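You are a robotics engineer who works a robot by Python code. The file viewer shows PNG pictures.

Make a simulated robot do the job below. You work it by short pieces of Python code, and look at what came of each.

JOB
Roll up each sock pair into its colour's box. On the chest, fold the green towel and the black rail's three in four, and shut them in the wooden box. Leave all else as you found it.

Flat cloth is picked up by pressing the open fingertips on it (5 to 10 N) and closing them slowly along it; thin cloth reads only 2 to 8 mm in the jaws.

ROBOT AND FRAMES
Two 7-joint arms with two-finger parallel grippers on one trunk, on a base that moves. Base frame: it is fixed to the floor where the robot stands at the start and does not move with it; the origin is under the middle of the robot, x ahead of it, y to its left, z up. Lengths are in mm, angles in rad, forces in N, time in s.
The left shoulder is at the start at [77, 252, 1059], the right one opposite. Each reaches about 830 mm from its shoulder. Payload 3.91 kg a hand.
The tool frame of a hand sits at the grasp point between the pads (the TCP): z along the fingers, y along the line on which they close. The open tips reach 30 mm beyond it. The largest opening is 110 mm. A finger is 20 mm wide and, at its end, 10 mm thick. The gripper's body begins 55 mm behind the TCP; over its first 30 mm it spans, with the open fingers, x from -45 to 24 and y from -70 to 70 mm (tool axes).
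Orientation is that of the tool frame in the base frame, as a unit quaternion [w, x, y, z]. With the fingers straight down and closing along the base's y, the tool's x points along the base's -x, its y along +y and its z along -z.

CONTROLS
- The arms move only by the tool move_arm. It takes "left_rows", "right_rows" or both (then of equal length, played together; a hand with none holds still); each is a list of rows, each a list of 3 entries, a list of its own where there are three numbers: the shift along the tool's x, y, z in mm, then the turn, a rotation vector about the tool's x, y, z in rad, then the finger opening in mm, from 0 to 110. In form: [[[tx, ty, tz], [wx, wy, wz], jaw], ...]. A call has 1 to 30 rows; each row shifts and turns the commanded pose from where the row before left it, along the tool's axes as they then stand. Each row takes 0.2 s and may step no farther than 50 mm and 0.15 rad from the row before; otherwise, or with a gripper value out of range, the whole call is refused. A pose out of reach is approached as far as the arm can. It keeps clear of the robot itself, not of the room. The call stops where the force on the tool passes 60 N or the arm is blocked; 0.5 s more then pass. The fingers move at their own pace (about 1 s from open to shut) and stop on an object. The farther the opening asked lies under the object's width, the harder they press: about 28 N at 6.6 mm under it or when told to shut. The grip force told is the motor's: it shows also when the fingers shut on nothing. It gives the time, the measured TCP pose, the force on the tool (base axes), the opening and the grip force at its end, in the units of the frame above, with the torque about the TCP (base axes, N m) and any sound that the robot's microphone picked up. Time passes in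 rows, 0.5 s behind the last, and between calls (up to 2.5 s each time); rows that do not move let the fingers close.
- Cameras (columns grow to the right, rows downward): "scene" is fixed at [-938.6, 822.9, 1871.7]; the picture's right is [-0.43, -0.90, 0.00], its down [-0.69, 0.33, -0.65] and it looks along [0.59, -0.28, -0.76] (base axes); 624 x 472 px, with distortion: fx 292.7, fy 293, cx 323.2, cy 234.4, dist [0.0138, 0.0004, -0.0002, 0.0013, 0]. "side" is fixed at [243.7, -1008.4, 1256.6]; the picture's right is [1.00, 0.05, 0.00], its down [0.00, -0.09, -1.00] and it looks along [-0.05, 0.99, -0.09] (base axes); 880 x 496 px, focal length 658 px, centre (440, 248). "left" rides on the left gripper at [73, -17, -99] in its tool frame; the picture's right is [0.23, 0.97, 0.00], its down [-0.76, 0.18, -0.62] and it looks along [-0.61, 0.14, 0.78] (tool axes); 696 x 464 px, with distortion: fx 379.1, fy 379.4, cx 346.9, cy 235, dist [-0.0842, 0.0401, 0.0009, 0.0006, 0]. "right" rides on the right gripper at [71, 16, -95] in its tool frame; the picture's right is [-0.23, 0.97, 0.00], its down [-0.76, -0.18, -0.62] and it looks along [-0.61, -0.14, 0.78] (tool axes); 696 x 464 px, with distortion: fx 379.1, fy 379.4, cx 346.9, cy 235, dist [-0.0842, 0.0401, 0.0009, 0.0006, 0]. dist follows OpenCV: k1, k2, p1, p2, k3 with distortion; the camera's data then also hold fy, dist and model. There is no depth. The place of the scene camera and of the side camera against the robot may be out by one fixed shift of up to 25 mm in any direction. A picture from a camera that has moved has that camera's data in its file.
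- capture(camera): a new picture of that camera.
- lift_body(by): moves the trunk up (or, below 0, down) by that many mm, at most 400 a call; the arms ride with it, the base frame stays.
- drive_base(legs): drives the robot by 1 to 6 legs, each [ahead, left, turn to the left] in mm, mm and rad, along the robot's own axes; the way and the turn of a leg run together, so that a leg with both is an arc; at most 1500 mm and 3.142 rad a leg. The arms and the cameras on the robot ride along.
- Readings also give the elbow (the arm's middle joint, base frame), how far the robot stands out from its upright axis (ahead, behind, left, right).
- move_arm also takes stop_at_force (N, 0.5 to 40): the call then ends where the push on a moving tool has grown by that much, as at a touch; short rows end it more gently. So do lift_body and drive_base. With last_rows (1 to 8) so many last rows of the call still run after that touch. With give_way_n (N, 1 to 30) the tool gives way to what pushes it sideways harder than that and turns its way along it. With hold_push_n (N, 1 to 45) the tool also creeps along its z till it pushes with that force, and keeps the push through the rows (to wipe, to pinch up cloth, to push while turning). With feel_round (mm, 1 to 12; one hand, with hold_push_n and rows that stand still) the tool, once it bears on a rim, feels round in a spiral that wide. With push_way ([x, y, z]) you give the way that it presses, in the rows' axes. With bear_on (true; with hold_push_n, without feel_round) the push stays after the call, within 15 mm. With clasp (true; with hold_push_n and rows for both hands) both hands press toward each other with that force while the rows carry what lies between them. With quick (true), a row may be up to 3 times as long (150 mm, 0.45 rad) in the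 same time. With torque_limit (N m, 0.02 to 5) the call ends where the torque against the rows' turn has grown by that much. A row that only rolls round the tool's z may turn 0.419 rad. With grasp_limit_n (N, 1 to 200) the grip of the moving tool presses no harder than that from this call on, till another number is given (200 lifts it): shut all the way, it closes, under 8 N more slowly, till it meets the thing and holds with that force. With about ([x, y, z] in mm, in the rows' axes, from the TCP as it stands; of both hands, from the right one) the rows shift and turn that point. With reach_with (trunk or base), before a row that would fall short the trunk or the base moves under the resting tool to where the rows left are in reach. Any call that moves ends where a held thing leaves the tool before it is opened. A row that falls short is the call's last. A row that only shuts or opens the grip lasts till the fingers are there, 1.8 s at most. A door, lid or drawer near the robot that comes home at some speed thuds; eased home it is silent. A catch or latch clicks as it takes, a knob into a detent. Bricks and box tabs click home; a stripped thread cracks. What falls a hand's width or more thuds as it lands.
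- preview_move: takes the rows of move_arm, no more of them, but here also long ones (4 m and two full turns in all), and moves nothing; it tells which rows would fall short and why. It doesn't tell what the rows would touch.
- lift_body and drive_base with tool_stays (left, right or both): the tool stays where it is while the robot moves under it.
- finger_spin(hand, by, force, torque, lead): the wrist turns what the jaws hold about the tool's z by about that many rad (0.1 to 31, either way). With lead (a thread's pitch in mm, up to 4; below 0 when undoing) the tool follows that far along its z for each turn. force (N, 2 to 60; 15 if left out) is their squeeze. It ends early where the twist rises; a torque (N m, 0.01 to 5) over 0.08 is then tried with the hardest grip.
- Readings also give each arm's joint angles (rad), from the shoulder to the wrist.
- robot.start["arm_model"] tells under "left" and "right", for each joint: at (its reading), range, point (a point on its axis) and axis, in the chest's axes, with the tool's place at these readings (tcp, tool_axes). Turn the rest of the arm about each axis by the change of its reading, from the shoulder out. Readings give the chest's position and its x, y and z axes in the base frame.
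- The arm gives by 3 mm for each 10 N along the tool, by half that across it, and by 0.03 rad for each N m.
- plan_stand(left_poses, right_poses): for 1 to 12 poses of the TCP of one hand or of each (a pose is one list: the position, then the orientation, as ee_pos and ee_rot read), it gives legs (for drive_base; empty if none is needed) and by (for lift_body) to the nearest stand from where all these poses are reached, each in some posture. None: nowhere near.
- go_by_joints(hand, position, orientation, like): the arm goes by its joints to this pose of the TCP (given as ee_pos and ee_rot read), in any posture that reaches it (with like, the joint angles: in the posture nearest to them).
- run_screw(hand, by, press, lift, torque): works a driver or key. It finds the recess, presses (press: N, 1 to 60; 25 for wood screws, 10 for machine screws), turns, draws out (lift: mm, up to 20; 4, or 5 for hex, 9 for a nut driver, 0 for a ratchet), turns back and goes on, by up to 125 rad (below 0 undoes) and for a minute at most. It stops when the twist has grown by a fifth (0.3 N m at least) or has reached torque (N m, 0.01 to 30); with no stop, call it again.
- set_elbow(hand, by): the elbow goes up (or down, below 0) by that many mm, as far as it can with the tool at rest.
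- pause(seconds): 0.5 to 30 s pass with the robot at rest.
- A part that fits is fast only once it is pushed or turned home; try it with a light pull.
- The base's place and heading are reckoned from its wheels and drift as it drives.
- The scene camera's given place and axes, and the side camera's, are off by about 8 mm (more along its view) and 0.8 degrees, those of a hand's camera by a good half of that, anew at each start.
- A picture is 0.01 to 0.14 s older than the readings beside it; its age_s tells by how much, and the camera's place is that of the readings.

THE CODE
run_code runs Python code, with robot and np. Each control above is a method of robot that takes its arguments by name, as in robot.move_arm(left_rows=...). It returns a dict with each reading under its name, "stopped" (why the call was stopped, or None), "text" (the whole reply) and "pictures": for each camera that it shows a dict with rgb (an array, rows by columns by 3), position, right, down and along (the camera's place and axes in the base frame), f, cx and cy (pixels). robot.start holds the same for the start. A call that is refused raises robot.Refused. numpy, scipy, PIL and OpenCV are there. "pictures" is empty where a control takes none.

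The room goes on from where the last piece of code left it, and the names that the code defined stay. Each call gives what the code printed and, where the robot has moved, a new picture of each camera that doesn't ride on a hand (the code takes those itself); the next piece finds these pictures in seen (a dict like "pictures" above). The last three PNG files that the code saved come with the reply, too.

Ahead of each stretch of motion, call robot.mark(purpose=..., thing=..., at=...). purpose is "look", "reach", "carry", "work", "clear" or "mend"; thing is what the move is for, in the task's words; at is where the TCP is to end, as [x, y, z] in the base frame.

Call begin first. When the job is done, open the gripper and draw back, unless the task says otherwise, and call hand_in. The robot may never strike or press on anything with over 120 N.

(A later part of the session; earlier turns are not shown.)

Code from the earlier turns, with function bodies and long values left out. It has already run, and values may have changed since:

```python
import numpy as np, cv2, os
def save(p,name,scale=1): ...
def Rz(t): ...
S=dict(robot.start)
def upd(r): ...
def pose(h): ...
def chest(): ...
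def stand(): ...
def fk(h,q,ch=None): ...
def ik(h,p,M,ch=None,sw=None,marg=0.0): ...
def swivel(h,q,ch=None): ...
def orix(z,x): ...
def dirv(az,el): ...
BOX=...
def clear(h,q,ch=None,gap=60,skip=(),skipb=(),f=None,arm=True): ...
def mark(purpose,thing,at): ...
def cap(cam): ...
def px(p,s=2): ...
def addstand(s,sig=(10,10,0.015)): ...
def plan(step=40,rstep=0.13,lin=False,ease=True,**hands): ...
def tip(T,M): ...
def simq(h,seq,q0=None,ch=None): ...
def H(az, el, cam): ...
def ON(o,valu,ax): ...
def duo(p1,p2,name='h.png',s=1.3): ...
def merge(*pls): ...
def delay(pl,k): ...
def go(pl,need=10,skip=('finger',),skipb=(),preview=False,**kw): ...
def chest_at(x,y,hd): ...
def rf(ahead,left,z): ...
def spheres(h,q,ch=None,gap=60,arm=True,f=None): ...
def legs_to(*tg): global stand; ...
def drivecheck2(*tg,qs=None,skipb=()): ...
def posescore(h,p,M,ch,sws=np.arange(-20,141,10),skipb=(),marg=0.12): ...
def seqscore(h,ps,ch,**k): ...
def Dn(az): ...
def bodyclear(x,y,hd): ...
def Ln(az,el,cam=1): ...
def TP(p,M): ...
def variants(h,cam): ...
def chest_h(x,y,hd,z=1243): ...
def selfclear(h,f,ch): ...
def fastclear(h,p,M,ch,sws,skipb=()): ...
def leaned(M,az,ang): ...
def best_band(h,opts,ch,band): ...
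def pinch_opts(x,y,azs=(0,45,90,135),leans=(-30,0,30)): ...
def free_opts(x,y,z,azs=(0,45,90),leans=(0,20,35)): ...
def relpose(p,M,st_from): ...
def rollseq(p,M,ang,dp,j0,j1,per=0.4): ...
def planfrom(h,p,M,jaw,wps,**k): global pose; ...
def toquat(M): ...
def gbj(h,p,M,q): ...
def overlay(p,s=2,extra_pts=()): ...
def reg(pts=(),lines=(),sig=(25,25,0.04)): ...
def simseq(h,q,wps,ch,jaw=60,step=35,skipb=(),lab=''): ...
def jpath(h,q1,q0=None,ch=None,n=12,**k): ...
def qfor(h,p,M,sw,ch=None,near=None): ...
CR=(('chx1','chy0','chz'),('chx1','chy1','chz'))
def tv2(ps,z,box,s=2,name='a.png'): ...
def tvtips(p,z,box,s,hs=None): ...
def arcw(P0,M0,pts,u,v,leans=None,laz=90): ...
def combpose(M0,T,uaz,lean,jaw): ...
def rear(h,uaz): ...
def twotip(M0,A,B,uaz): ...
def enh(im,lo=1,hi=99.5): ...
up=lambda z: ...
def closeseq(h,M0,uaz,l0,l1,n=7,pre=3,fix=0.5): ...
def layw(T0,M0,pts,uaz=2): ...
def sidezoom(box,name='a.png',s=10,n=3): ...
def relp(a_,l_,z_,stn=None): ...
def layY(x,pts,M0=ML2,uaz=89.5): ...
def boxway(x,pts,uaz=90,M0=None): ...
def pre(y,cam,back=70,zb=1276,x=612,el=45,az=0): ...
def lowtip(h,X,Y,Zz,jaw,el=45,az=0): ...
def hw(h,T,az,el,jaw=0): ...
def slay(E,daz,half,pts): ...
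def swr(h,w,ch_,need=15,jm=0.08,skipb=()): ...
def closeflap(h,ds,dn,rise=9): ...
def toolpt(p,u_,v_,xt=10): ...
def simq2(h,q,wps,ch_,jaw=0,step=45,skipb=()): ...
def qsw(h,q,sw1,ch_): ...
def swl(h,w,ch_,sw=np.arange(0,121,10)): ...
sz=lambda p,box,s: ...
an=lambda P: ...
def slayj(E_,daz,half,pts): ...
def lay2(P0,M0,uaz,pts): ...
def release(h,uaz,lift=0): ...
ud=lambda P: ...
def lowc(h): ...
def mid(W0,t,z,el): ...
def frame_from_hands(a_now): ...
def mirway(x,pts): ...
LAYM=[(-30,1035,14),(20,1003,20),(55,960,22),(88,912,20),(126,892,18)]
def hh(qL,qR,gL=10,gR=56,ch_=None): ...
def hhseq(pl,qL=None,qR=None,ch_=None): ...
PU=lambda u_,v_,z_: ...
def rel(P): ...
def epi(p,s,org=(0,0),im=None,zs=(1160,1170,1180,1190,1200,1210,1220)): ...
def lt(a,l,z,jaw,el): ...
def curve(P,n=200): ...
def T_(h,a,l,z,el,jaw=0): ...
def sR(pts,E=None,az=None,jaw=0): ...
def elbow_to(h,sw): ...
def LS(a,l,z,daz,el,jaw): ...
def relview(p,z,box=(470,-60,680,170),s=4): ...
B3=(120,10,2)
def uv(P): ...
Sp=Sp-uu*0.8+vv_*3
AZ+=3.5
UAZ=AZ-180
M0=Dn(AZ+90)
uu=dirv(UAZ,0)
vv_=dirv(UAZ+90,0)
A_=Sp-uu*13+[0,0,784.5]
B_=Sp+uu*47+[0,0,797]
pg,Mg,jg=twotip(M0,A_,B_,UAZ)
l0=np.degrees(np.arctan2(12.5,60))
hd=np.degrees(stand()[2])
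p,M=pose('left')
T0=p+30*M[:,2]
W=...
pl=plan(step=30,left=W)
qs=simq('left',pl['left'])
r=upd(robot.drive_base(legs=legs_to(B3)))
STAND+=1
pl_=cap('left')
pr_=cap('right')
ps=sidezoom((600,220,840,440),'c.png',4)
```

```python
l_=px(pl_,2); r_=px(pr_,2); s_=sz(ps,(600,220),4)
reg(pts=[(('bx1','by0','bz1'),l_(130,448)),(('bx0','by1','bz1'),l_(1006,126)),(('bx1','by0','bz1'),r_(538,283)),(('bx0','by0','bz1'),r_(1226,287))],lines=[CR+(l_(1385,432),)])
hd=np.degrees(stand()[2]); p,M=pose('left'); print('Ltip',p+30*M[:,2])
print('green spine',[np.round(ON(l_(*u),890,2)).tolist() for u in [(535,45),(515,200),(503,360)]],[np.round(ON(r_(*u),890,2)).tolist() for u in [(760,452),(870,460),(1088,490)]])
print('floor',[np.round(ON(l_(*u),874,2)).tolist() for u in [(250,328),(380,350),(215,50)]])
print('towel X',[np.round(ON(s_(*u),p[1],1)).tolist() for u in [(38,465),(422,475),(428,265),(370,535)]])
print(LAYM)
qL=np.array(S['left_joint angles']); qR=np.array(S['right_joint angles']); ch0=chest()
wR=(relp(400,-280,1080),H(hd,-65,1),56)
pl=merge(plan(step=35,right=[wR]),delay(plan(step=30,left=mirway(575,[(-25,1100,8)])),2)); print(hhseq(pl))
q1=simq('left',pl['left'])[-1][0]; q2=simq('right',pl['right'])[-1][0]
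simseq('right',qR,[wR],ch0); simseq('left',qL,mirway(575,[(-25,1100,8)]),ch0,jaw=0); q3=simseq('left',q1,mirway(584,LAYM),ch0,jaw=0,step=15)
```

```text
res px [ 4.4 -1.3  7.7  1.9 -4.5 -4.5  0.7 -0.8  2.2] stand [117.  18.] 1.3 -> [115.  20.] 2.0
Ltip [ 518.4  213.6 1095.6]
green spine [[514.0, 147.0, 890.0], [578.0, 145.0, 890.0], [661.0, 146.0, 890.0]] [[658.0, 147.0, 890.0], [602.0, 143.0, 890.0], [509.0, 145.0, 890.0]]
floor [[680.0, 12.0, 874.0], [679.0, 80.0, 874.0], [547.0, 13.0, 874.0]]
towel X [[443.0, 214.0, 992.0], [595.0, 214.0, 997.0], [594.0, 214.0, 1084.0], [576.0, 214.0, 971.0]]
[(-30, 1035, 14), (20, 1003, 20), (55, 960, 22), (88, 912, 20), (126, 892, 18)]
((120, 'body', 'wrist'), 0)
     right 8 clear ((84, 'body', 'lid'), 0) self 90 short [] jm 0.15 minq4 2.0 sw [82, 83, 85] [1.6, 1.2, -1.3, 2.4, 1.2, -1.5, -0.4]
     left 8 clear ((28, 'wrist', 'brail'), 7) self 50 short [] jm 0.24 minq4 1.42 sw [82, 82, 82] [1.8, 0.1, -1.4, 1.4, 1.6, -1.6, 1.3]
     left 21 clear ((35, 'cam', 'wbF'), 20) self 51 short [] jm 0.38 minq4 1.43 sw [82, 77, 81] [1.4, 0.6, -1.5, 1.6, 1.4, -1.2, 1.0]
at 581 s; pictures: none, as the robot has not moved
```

```python
W=mirway(555,[(70,1104,4)])+mirway(570,[(-22,1092,9)])+mirway(583,[(-32,1040,14)])+mirway(585,[(20,1003,20),(55,960,22),(88,918,21)])
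pl=merge(plan(step=38,right=[wR]),delay(plan(step=22,left=W),1)); print(hhseq(pl))
mark('carry','orange towel',mirway(585,[(130,900,18)])[0][0])
r=go(pl,need=12); print(S['left_finger_gap'],S['left_wrist_force'])
pl_=cap('left'); pr_=cap('right'); save(overlay(pl_),'a.png'); save(pr_,'b.png',1.5); ps=sidezoom((620,300,820,440),'c.png',5)
```

```text
((120, 'body', 'wrist'), 0)
right 24 rows, clear ((85, 'body', 'lid'), 0) short [] sw 85
left 24 rows, clear ((35, 'fore', 'brown'), 5) short [] sw 79
   >> ["left joints allow a turn about the tool's z of: [4.014, -1.92]", "right joints allow a turn about the tool's z of: [3.491, -2.618]", 'stops so far: 2']
9.0 [0.3, 0.3, -0.3]
at 587 s; pictures: scene, side, a.png, b.png, c.png
```

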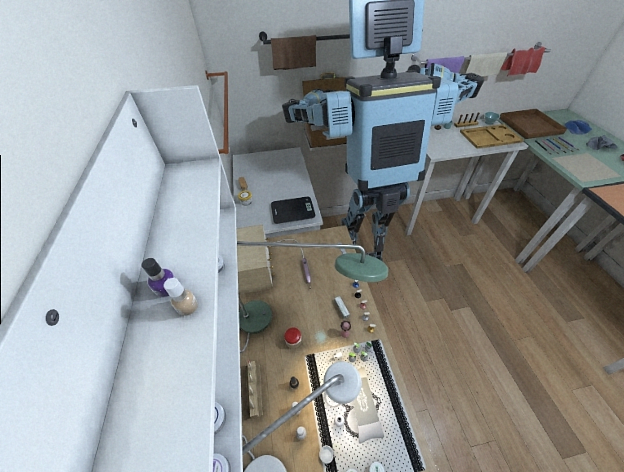

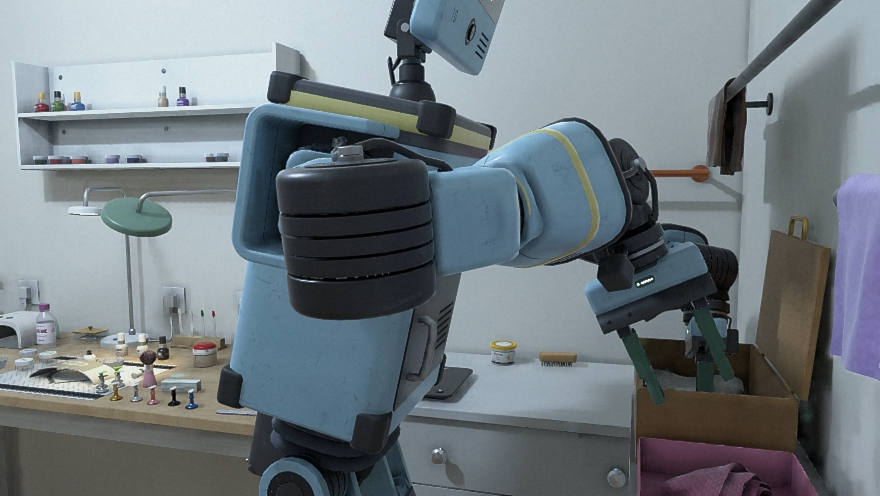

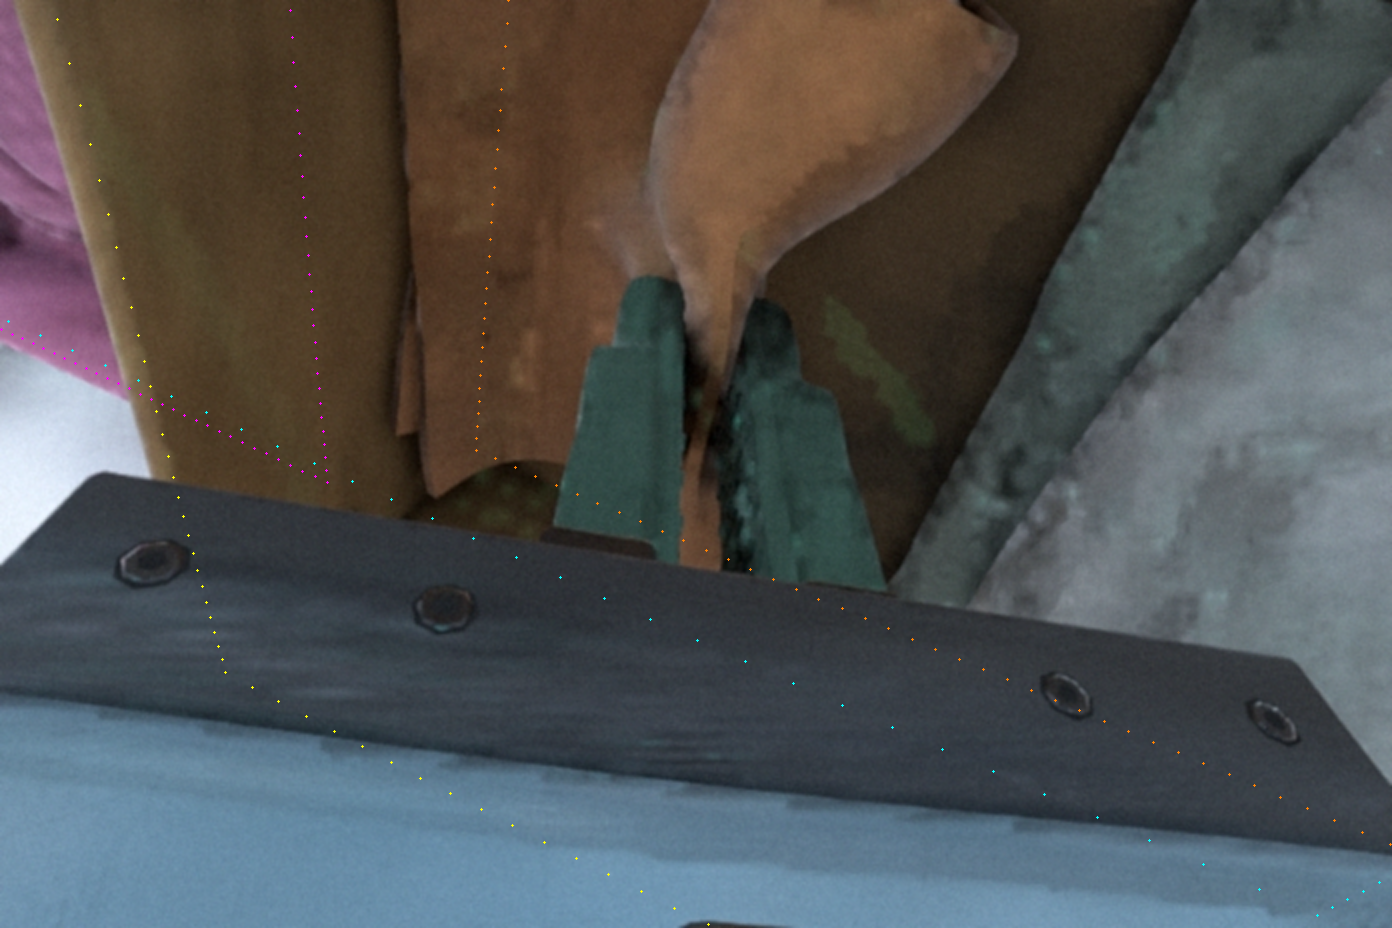

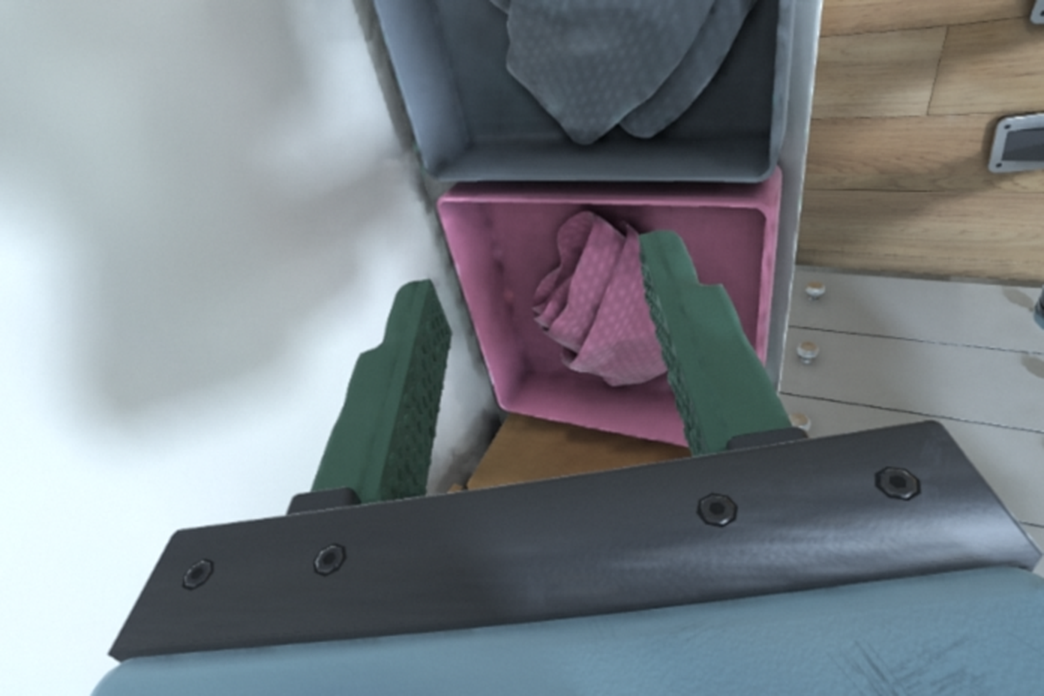

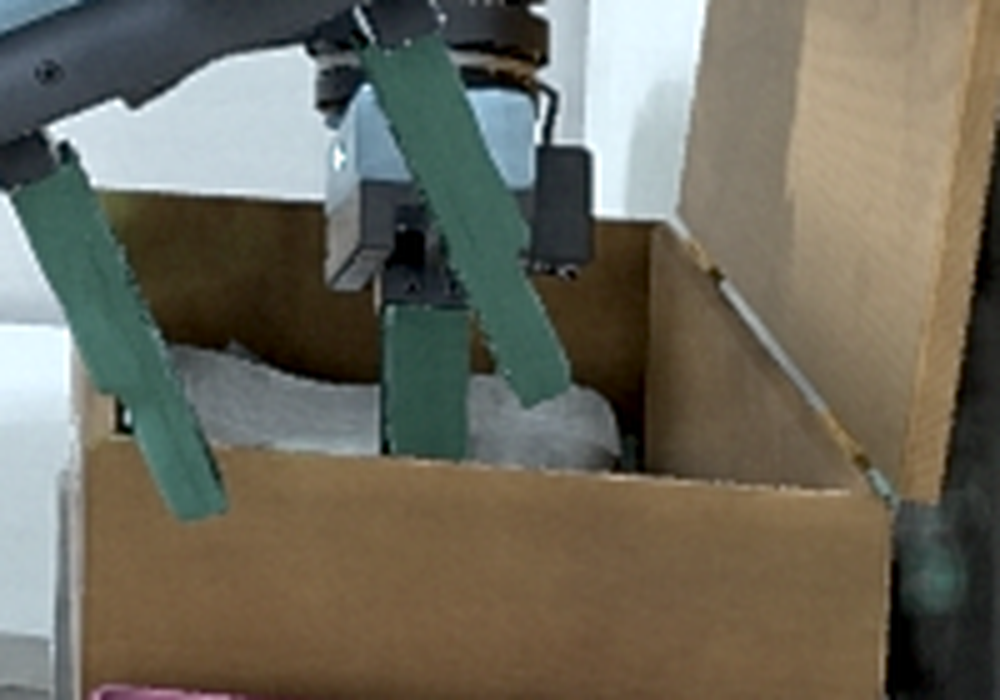

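```python
r=go(plan(step=14,left=mirway(585,[(110,905,20),(128,896,18)])),need=8); print(S['left_wrist_force'])
p,M=pose('left'); z_=M[:,2]
seq=[(p+[0,-3,3],M,20),(p-z_*6+[0,-4,7],M,28),(p-z_*18+[0,-3,11],M,34),(p-z_*36+[0,0,16],M,42),(p-z_*56+[0,0,26],M,50),(p-z_*75+[-5,-15,40],M,54)]
mark('clear','orange towel',seq[-1][0])
r=go({'left':seq},need=8)
pl_=cap('left'); save(np.clip(pl_['rgb']*1.3,0,255).astype('u1'),'a.png',2)
```

```text
left 5 rows, clear ((39, 'cam', 'wbF'), 4) short [] sw 81
   >> ["left joints allow a turn about the tool's z of: [4.014, -2.094]", 'stops so far: 2']
[0.3, -0.1, -0.3]
left 6 rows, clear ((18, 'wrist', 'brown'), 5) short [] sw 79
   >> ["left joints allow a turn about the tool's z of: [4.014, -1.92]", 'stops so far: 2']
at 590 s; pictures: scene, side, a.png
```

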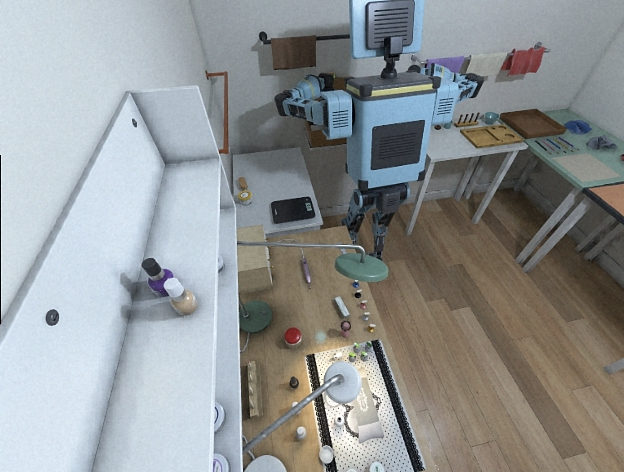

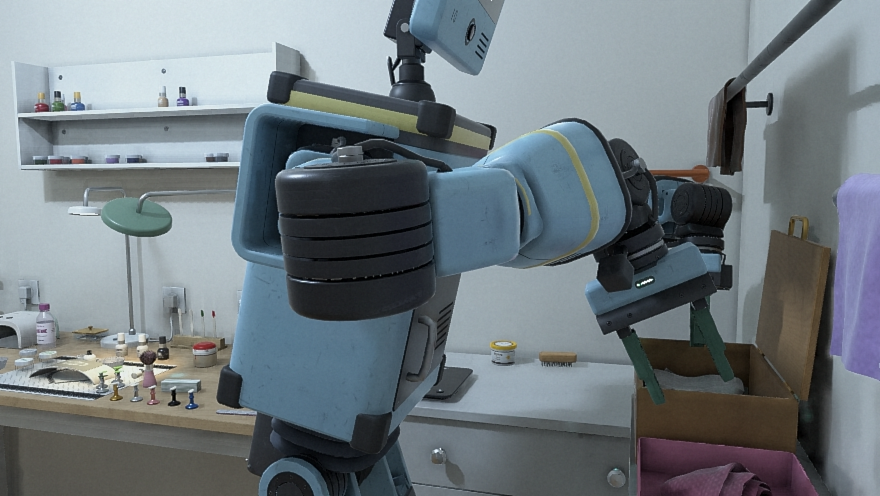

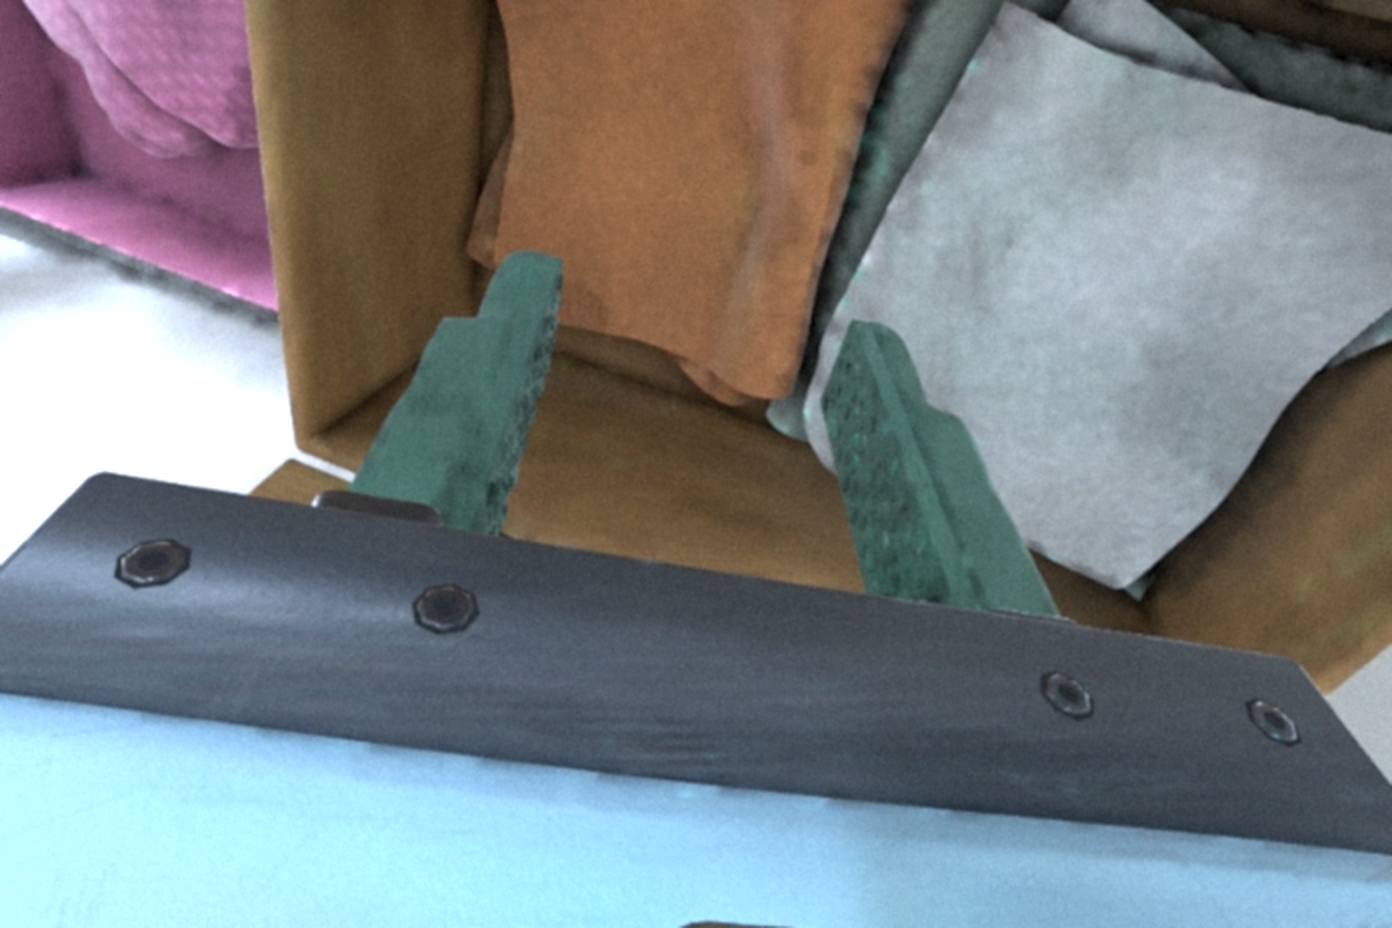

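```python
Sb=(112,80,12); print(BOX['brown'],pose('left')[0]); drivecheck2(Sb)
cb=chest_at(*Sb); qL=np.array(S['left_joint angles']); qR=np.array(S['right_joint angles'])
def rp(a,l,z): return relp(a,l,z,Sb)
h_=Sb[2]
preL=pre(452,-1)+(56,); preR=pre(272,1,az=4)+(56,)
WL=[(rp(440,150,1062),leaned(Dn(158+h_),h_,15),56),(rp(455,200,1080),orix(dirv(h_-12,-50),dirv(h_+118,0)),56),(rp(478,240,1125),orix(dirv(h_-15,-12),dirv(h_+88,0)),56),(rp(488,265,1195),H(-2,24,-1),56),preL]
WR=[(rp(430,-180,1095),H(h_+2,-45,1),56),(rp(455,-70,1125),H(h_+3,-20,1),56),(rp(462,30,1185),H(h_-2,15,1),56),preR]
q1=simseq('left',qL,WL,cb); q2=simseq('right',qR,WR,cb); print(hh(q1,q2,56,56,cb))
print(swl('left',preL,cb)); print(swl('right',preR,cb))
```

```text
[605, 650, 248, 480, 1268, 1412] [ 578.7  144.9 1035.3]
{'left': ((8, 'wrist', 'brown'), 0, 3), 'right': ((121, 'finger', 'wallX'), 0, 15)}
     left 27 clear ((17, 'upper', 'orail'), 17) self 117 short [] jm 0.09 minq4 1.81 sw [80, 91, 93] [1.4, 1.1, -1.5, 2.1, -1.3, -1.2, 0.7]
     right 17 clear ((95, 'upper', 'prail'), 2) self 23 short [] jm 0.0 minq4 1.59 sw [84, 86, 99] [1.7, -0.1, -1.9, 1.6, -0.8, -2.0, -0.0]
(84, 'wrist', 'wrist')
  .  66  72  88  99  99  99  99  98  58  28  18  30 
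  .  78s 67s 55s 40s 39  52  75  89  99   .   .   .
at 590 s; pictures: none, as the robot has not moved
```

```python
hd=np.degrees(stand()[2])
w1L=(relp(435,150,1062),leaned(Dn(158+hd),hd,15),56); w1R=(relp(425,-200,1090),H(hd+2,-55,1),56)
qL1=simseq('left',qL,[w1L],chest()); qR1=simseq('right',qR,[w1R],chest()); drivecheck2(Sb,qs={'left':qL1,'right':qR1})
def atsw(h,q,sw,c_):
    f=fk(h,q,c_); c=[q_ for t,q_ in ik(h,f['p'],f['M'],c_,sw=np.array([sw]),marg=0.02)]; return min(c,key=lambda x:np.abs(x-q).sum())
for sw in (55,65): simseq('left',atsw('left',qL1,sw,cb),WL[1:],cb,lab=str(sw))
for sw in (55,65): simseq('right',atsw('right',qR1,sw,cb),WR[1:],cb,lab=str(sw))
```

```text
left 6 clear ((20, 'wrist', 'brown'), 0) self 116 short [] jm 0.41 minq4 1.8 sw [80, 84, 86] [1.7, 0.7, -1.5, 2.1, 1.3, -1.6, 1.0]
     right 4 clear ((151, 'fore', 'prail'), 3) self 143 short [] jm 0.13 minq4 2.37 sw [84, 83, 83] [1.6, 0.9, -1.4, 2.4, 1.0, -1.6, -0.2]
{'left': ((60, 'finger', 'wbF'), 0, 14), 'right': ((72, 'finger', 'lid'), 0, 15)}
Traceback (most recent call last):
  File "code294", line 6, in <module>
    for sw in (55,65): simseq('left',atsw('left',qL1,sw,cb),WL[1:],cb,lab=str(sw))
                                     ~~~~^^^^^^^^^^^^^^^^^^
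  File "code294", line 5, in atsw
    f=fk(h,q,c_); c=[q_ for t,q_ in ik(h,f['p'],f['M'],c_,sw=np.array([sw]),marg=0.02)]; return min(c,key=lambda x:np.abs(x-q).sum())
                                                                                                ~~~^^^^^^^^^^^^^^^^^^^^^^^^^^^^^^^^^^
ValueError: min() iterable argument is empty
at 590 s; pictures: none, as the robot has not moved
```

```python
qL2=simseq('left',qL1,WL[1:3],cb); qR2=simseq('right',qR1,WR[1:2],cb); print(hh(qL2,qR2,56,56,cb))
print(swl('left',WL[2],cb)); print(swl('right',WR[1],cb))
for sw in (55,65,75): simseq('left',atsw('left',qL2,sw,cb),WL[3:],cb,lab=str(sw))
for sw in (45,55,65): simseq('right',atsw('right',qR2,sw,cb),WR[2:],cb,lab=str(sw))
```

```text
left 15 clear ((16, 'upper', 'orail'), 14) self 124 short [] jm 0.09 minq4 2.11 sw [86, 90, 94] [1.6, 1.3, -1.7, 2.4, -0.1, -0.9, 0.1]
     right 6 clear ((93, 'upper', 'prail'), 0) self 98 short [] jm 0.11 minq4 2.32 sw [83, 83, 85] [1.6, 0.5, -1.6, 2.3, 0.2, -1.8, 0.0]
(239, 'body', 'body')
 69  63  71  90  99  99  99  99  71  29   4  10   . 
 99s 92  79  56  51  68  99  99  99  99  99  70  58 
    55 left 9 clear ((66, 'upper', 'scale'), 7) self 67 short [] jm 0.11 minq4 2.12 sw [54, 39, 14] [0.4, 0.2, 0.0, 2.1, -0.4, 0.1, -0.8]
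    65 left 9 clear ((66, 'upper', 'scale'), 7) self 61 short [] jm 0.11 minq4 2.12 sw [64, 47, 11] [0.4, 0.2, 0.1, 2.1, -0.8, 0.1, -0.4]
    75 left 9 clear ((98, 'upper', 'orail'), 0) self 126 short [] jm 0.11 minq4 2.12 sw [75, 65, 46] [0.5, 0.7, -0.3, 2.1, -1.6, -0.5, 0.6]
    45 right 10 clear ((56, 'upper', 'wbF'), 7) self 24 short [] jm 0.22 minq4 1.59 sw [46, 54, 63] [1.3, -0.1, -1.5, 1.6, -1.3, -1.6, -0.2]
    55 right 10 clear ((74, 'fore', 'wbR'), 5) self 28 short [] jm 0.22 minq4 1.59 sw [56, 65, 74] [1.4, -0.1, -1.6, 1.6, -1.2, -1.7, -0.2]
    65 right 10 clear ((94, 'fore', 'wbF'), 5) self 28 short [] jm 0.14 minq4 1.59 sw [66, 76, 85] [1.5, -0.1, -1.7, 1.6, -1.0, -1.9, -0.1]
at 590 s; pictures: none, as the robot has not moved
```

```python
import time
rng=np.random.default_rng(3); t0=time.time(); res=[]
while time.time()-t0<45:
    W=[(rp(rng.uniform(440,480),rng.uniform(120,220),rng.uniform(1065,1120)),orix(dirv(h_+rng.uniform(-25,25),rng.uniform(-60,-40)),dirv(h_+rng.uniform(100,135),0)),56),
       (rp(rng.uniform(460,510),rng.uniform(150,260),rng.uniform(1100,1170)),H(h_+rng.uniform(-25,30),rng.uniform(-25,0),-1),56),
       (rp(rng.uniform(470,500),rng.uniform(200,275),rng.uniform(1170,1210)),H(h_+rng.uniform(-20,20),rng.uniform(15,32),-1),56),preL]
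    q_,o=simq2('left',qL1,W,cb,jaw=56)
    res.append((min(o[0][0],60),o,W,q_))
res=[x for x in res if x[1][1]==0]; res.sort(key=lambda x:-x[0]); print(len(res))
for x in res[:6]: print(x[1],np.round(x[3],1))
```

```text
1326
((48, 'upper', 'orail'), 0, np.float64(0.2), 124, np.float64(2.1), 93) [ 1.4  1.1 -1.6  2.1 -1.3 -1.2  0.7]
((42, 'upper', 'orail'), 0, np.float64(0.16), 124, np.float64(2.1), 94) [ 1.4  1.1 -1.6  2.1 -1.3 -1.2  0.7]
((41, 'upper', 'orail'), 0, np.float64(0.0), 98, np.float64(2.11), 125) [ 2.2  0.9 -2.6  2.1 -1.1 -1.7  0.9]
((41, 'upper', 'orail'), 0, np.float64(0.0), 91, np.float64(2.09), 125) [ 2.2  0.9 -2.6  2.1 -1.1 -1.7  0.9]
((41, 'upper', 'orail'), 0, np.float64(0.0), 98, np.float64(2.11), 125) [ 2.2  0.9 -2.6  2.1 -1.1 -1.7  0.9]
((41, 'upper', 'orail'), 0, np.float64(0.0), 90, np.float64(2.09), 125) [ 2.2  0.9 -2.6  2.1 -1.1 -1.7  0.9]
at 590 s; pictures: none, as the robot has not moved
```

```python
WLb=res[0][2]; qLp=res[0][3]; print([(np.round(Rz(-np.radians(h_))@(w[0]-[Sb[0],Sb[1],0])).tolist(),np.round(w[1][:,2],2).tolist()) for w in WLb])
t0=time.time(); resR=[]
while time.time()-t0<35:
    W=[(rp(rng.uniform(430,480),rng.uniform(-200,-20),rng.uniform(1080,1170)),H(h_+rng.uniform(-20,20),rng.uniform(-60,-15),1),56),
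       (rp(rng.uniform(450,490),rng.uniform(-100,80),rng.uniform(1130,1230)),H(h_+rng.uniform(-15,20),rng.uniform(-30,30),1),56),preR]
    q_,o=simq2('right',qR1,W,cb,jaw=56)
    resR.append((o[5],o,W,q_))
resR=[x for x in resR if x[1][1]==0 and x[1][0][0]>35 and x[1][3]>15]; resR.sort(key=lambda x:x[0]); print(len(resR))
for x in resR[:4]: print(x[1],np.round(x[3],1),[(np.round(Rz(-np.radians(h_))@(w[0]-[Sb[0],Sb[1],0])).tolist(),np.round(w[1][:,2],2).tolist()) for w in x[2][:2]])
q_=simseq('left',qLp,[lowtip('left',638,452,1297,48)],cb,skipb=('brown',)); q_=simseq('left',q_,[hw('left',[598,456,1258],0,8)],cb,skipb=('brown',))
```

```text
[([466.0, 164.0, 1102.0], [0.5, -0.09, -0.86]), ([503.0, 156.0, 1113.0], [0.96, -0.19, -0.2]), ([484.0, 261.0, 1185.0], [0.82, 0.25, 0.51]), ([493.0, 275.0, 1241.0], [0.71, 0.0, 0.71])]
847
((68, 'body', 'lid'), 0, np.float64(0.06), 26, np.float64(1.59), 68) [ 1.3 -0.1 -1.5  1.6 -1.3 -1.7 -0.2] [([475.0, -173.0, 1149.0], [0.63, 0.33, -0.7]), ([455.0, -86.0, 1229.0], [0.78, 0.39, 0.49])]
((61, 'body', 'lid'), 0, np.float64(0.09), 27, np.float64(1.59), 70) [ 1.4 -0.1 -1.6  1.6 -1.2 -1.7 -0.2] [([475.0, -108.0, 1086.0], [0.49, 0.29, -0.82]), ([451.0, -81.0, 1221.0], [0.8, 0.47, 0.38])]
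((50, 'fore', 'wbF'), 0, np.float64(0.09), 27, np.float64(1.59), 71) [ 1.4 -0.1 -1.6  1.6 -1.2 -1.7 -0.2] [([473.0, -180.0, 1114.0], [0.9, 0.33, -0.27]), ([481.0, -17.0, 1166.0], [0.8, 0.38, 0.47])]
((50, 'fore', 'wbF'), 0, np.float64(0.03), 27, np.float64(1.59), 71) [ 1.4 -0.1 -1.6  1.6 -1.2 -1.7 -0.2] [([431.0, -175.0, 1104.0], [0.63, 0.37, -0.68]), ([462.0, -58.0, 1132.0], [0.88, 0.44, 0.2])]
     left 4 clear ((48, 'upper', 'orail'), 0) self 153 short [] jm 0.42 minq4 1.95 sw [92, 89, 89] [1.5, 1.0, -1.5, 2.0, -1.2, -1.1, 0.7]
     left 6 clear ((5, 'upper', 'orail'), 5) self 156 short [] jm 0.23 minq4 2.01 sw [89, 90, 90] [1.7, 1.3, -1.6, 2.3, -0.2, -0.8, 0.2]
at 590 s; pictures: none, as the robot has not moved
```

```python
t0=time.time(); res=[]
while time.time()-t0<50:
    W=[(rp(rng.uniform(440,500),rng.uniform(100,220),rng.uniform(1065,1150)),orix(dirv(h_+rng.uniform(-45,25),rng.uniform(-60,-25)),dirv(h_+rng.uniform(70,135),0)),56),
       (rp(rng.uniform(470,520),rng.uniform(130,270),rng.uniform(1110,1220)),H(h_+rng.uniform(-45,15),rng.uniform(-20,30),-1),56),preL]
    q_,o=simq2('left',qL1,W,cb,jaw=56)
    res.append((min(o[0][0],60),o,W,q_))
res2=[x for x in res if x[1][1]==0 and 40<x[1][5]<80]; res2.sort(key=lambda x:-x[0]); print(len(res),len(res2))
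for x in res2[:6]: print(x[1],np.round(x[3],1),[(np.round(Rz(-np.radians(h_))@(w[0]-[Sb[0],Sb[1],0])).tolist(),np.round(w[1][:,2],2).tolist()) for w in x[2][:2]])
```

```text
1463 95
((49, 'upper', 'orail'), 0, np.float64(0.29), 124, np.float64(2.01), 65) [ 0.7  0.9 -0.6  2.1 -1.5 -0.8  0.6] [([491.0, 159.0, 1092.0], [0.44, -0.28, -0.86]), ([518.0, 139.0, 1121.0], [0.85, -0.41, -0.32])]
((47, 'upper', 'orail'), 0, np.float64(0.19), 120, np.float64(2.09), 79) [ 0.9  1.1 -1.   2.1 -1.4 -1.   0.7] [([473.0, 105.0, 1086.0], [0.82, -0.34, -0.46]), ([520.0, 193.0, 1188.0], [0.84, -0.44, 0.3])]
((46, 'upper', 'orail'), 0, np.float64(0.23), 118, np.float64(2.0), 73) [ 0.8  1.  -0.8  2.1 -1.4 -0.9  0.7] [([494.0, 107.0, 1100.0], [0.49, -0.23, -0.84]), ([501.0, 156.0, 1176.0], [0.92, -0.39, -0.0])]
((45, 'upper', 'orail'), 0, np.float64(0.14), 115, np.float64(2.09), 69) [ 0.7  1.  -0.7  2.1 -1.5 -0.8  0.7] [([456.0, 111.0, 1128.0], [0.57, -0.03, -0.82]), ([482.0, 157.0, 1135.0], [0.82, -0.51, 0.27])]
((41, 'upper', 'orail'), 0, np.float64(0.18), 123, np.float64(2.0), 79) [ 1.   1.1 -1.   2.1 -1.4 -1.   0.7] [([488.0, 149.0, 1115.0], [0.69, -0.19, -0.7]), ([490.0, 214.0, 1131.0], [0.77, -0.46, 0.44])]
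((36, 'upper', 'orail'), 0, np.float64(0.22), 124, np.float64(2.02), 60) [ 0.6  0.9 -0.5  2.1 -1.5 -0.7  0.6] [([488.0, 161.0, 1108.0], [0.57, -0.23, -0.79]), ([506.0, 230.0, 1127.0], [0.85, -0.47, 0.24])]
at 590 s; pictures: none, as the robot has not moved
```

```python
WLb=res2[0][2]; WRb=resR[0][2]
mark('reach','brown towel',preL[0])
pl=merge(plan(step=30,left=[w1L]),plan(step=30,right=[w1R])); r=go(pl)
assert drivecheck2(Sb)>30
r=upd(robot.drive_base(legs=legs_to(Sb))); print(r['stopped'],stand())
STAND+=1; addstand(STAND)
pl_=cap('left'); pr_=cap('right'); save(overlay(pl_),'a.png'); save(overlay(pr_),'b.png')
```

```text
left 6 rows, clear ((20, 'wrist', 'brown'), 0) short [] sw 86
right 6 rows, clear ((151, 'fore', 'prail'), 3) short [] sw 83
   >> ["left joints allow a turn about the tool's z of: [4.014, -2.094]", "right joints allow a turn about the tool's z of: [3.491, -2.967]", 'stops so far: 2']
{'left': ((60, 'finger', 'wbF'), 0, 15), 'right': ((72, 'finger', 'lid'), 0, 15)}
None (np.float64(116.20922478256377), np.float64(75.16986017728928), np.float64(0.2050598921350395))
at 593 s; pictures: scene, side, a.png, b.png
```

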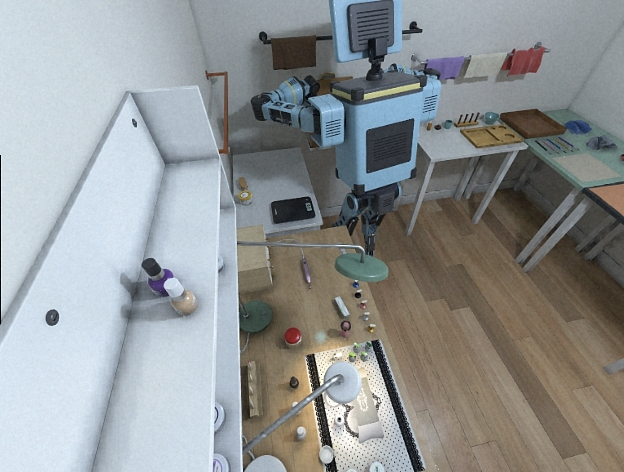

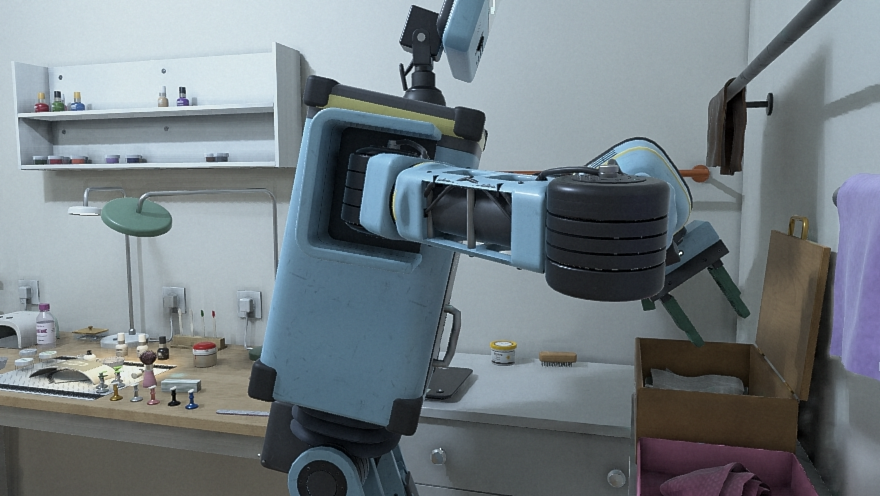

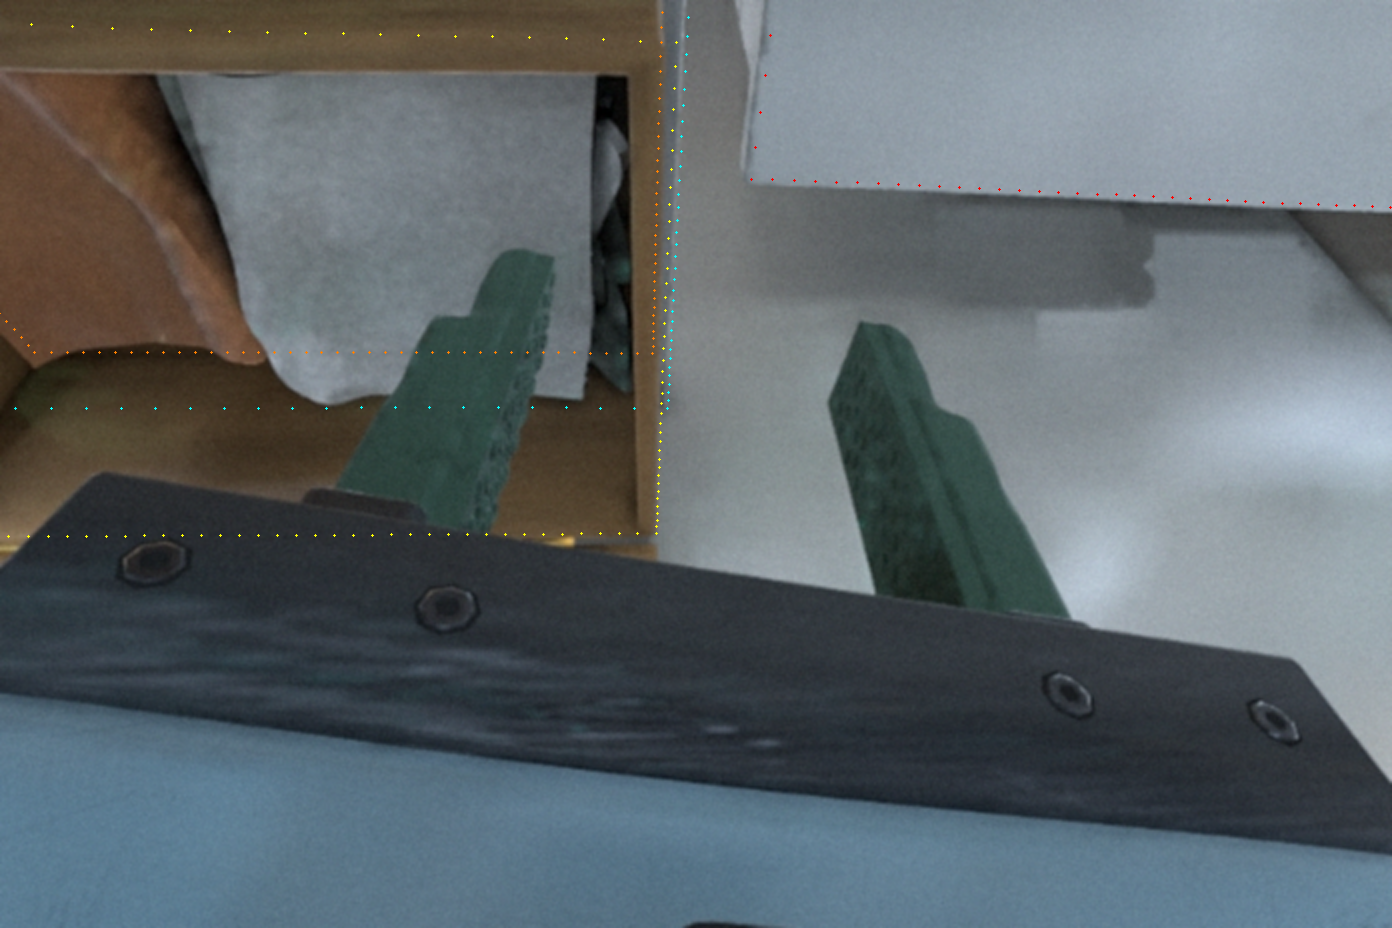

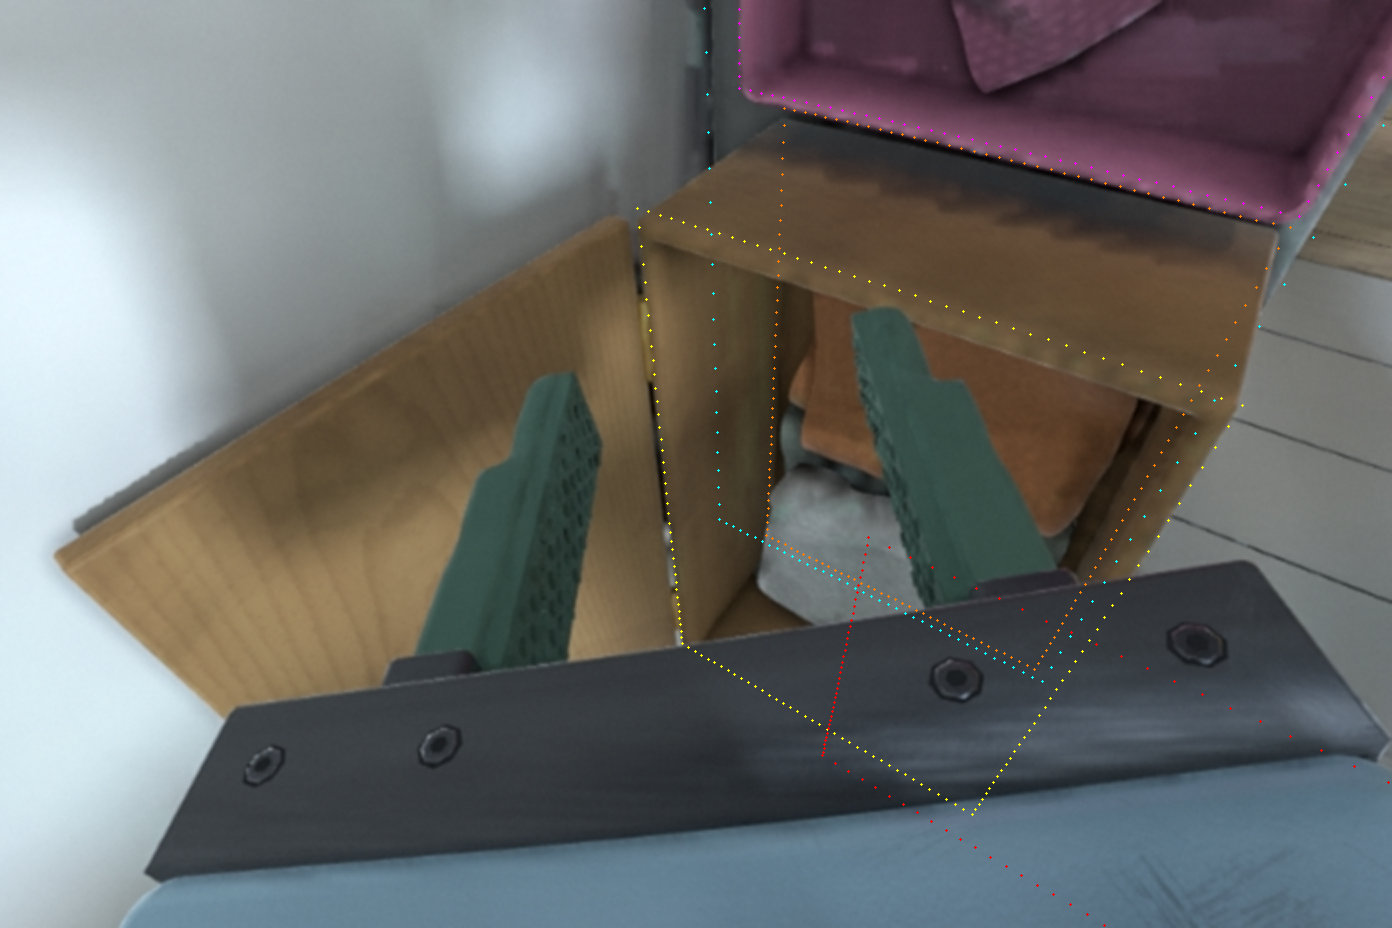

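```python
l_=px(pl_,2); r_=px(pr_,2)
reg(pts=[(('chx1','chy0','chz'),l_(749,183)),(('bx1','by1','bz1'),l_(657,535)),(('bx1','by0','bz1'),r_(638,222)),(('bx0','by0','bz1'),r_(1238,407))],lines=[CR+(l_(1385,210),)])
hd=np.degrees(stand()[2])
plL=plan(step=35,left=WLb); plR=plan(step=35,right=WRb); print(len(plL['left']),len(plR['right']))
for k in (0,2,4,6):
    pl=merge(plL,delay(plR,k)); print(k,hhseq(pl))
for h,s in (('left',plL['left']),('right',plR['right'])):
    qs=simq(h,s); print(h,min((clear(h,x[0],gap=56,skip=()),i) for i,x in enumerate(qs)),round(swivel(h,qs[-1][0])),np.round(qs[-1][0],2),max(x[2] for x in qs))
```

```text
res px [ 1.7 -0.9  0.4 -0.2 -0.7 -6.2  0.1  0.6 -0.3] stand [116.  75.] 11.7 -> [116.  72.] 11.9
27 19
0 ((1, 'body', 'body'), 18)
2 ((14, 'body', 'body'), 20)
4 ((40, 'body', 'body'), 22)
6 ((67, 'wrist', 'wrist'), 24)
left ((36, 'finger', 'brown'), 26) 60 [ 0.6  0.9 -0.5  2.1 -1.5 -0.7  0.7] 0.23082384481876
right ((28, 'finger', 'lid'), 2) 69 [ 1.3 -0.1 -1.5  1.6 -1.2 -1.7 -0.2] 0.20231857290071092
at 593 s; pictures: none, as the robot has not moved
```

```python
pl=merge(plL,delay(plR,7)); print(hhseq(pl))
mark('reach','brown towel',preL[0])
r=go(pl)
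pl_=cap('left'); pr_=cap('right'); save(enh(pl_['rgb']),'a.png',2); save(enh(pr_['rgb']),'b.png',2); ps=sidezoom((680,60,790,200),'c.png',7)
print(np.round(S['left_joint angles'],2),np.round(S['right_joint angles'],2))
```

```text
((79, 'wrist', 'wrist'), 25)
left 27 rows, clear ((52, 'upper', 'orail'), 11) short [] sw 60
right 27 rows, clear ((68, 'body', 'lid'), 9) short [] sw 69
   >> ["left joints allow a turn about the tool's z of: [3.665, -2.269]", "right joints allow a turn about the tool's z of: [3.142, -2.967]", 'stops so far: 2']
[ 0.6  0.9 -0.5  2.1 -1.5 -0.7  0.7] [ 1.3 -0.1 -1.5  1.6 -1.2 -1.7 -0.2]
at 599 s; pictures: scene, side, a.png, b.png, c.png
```

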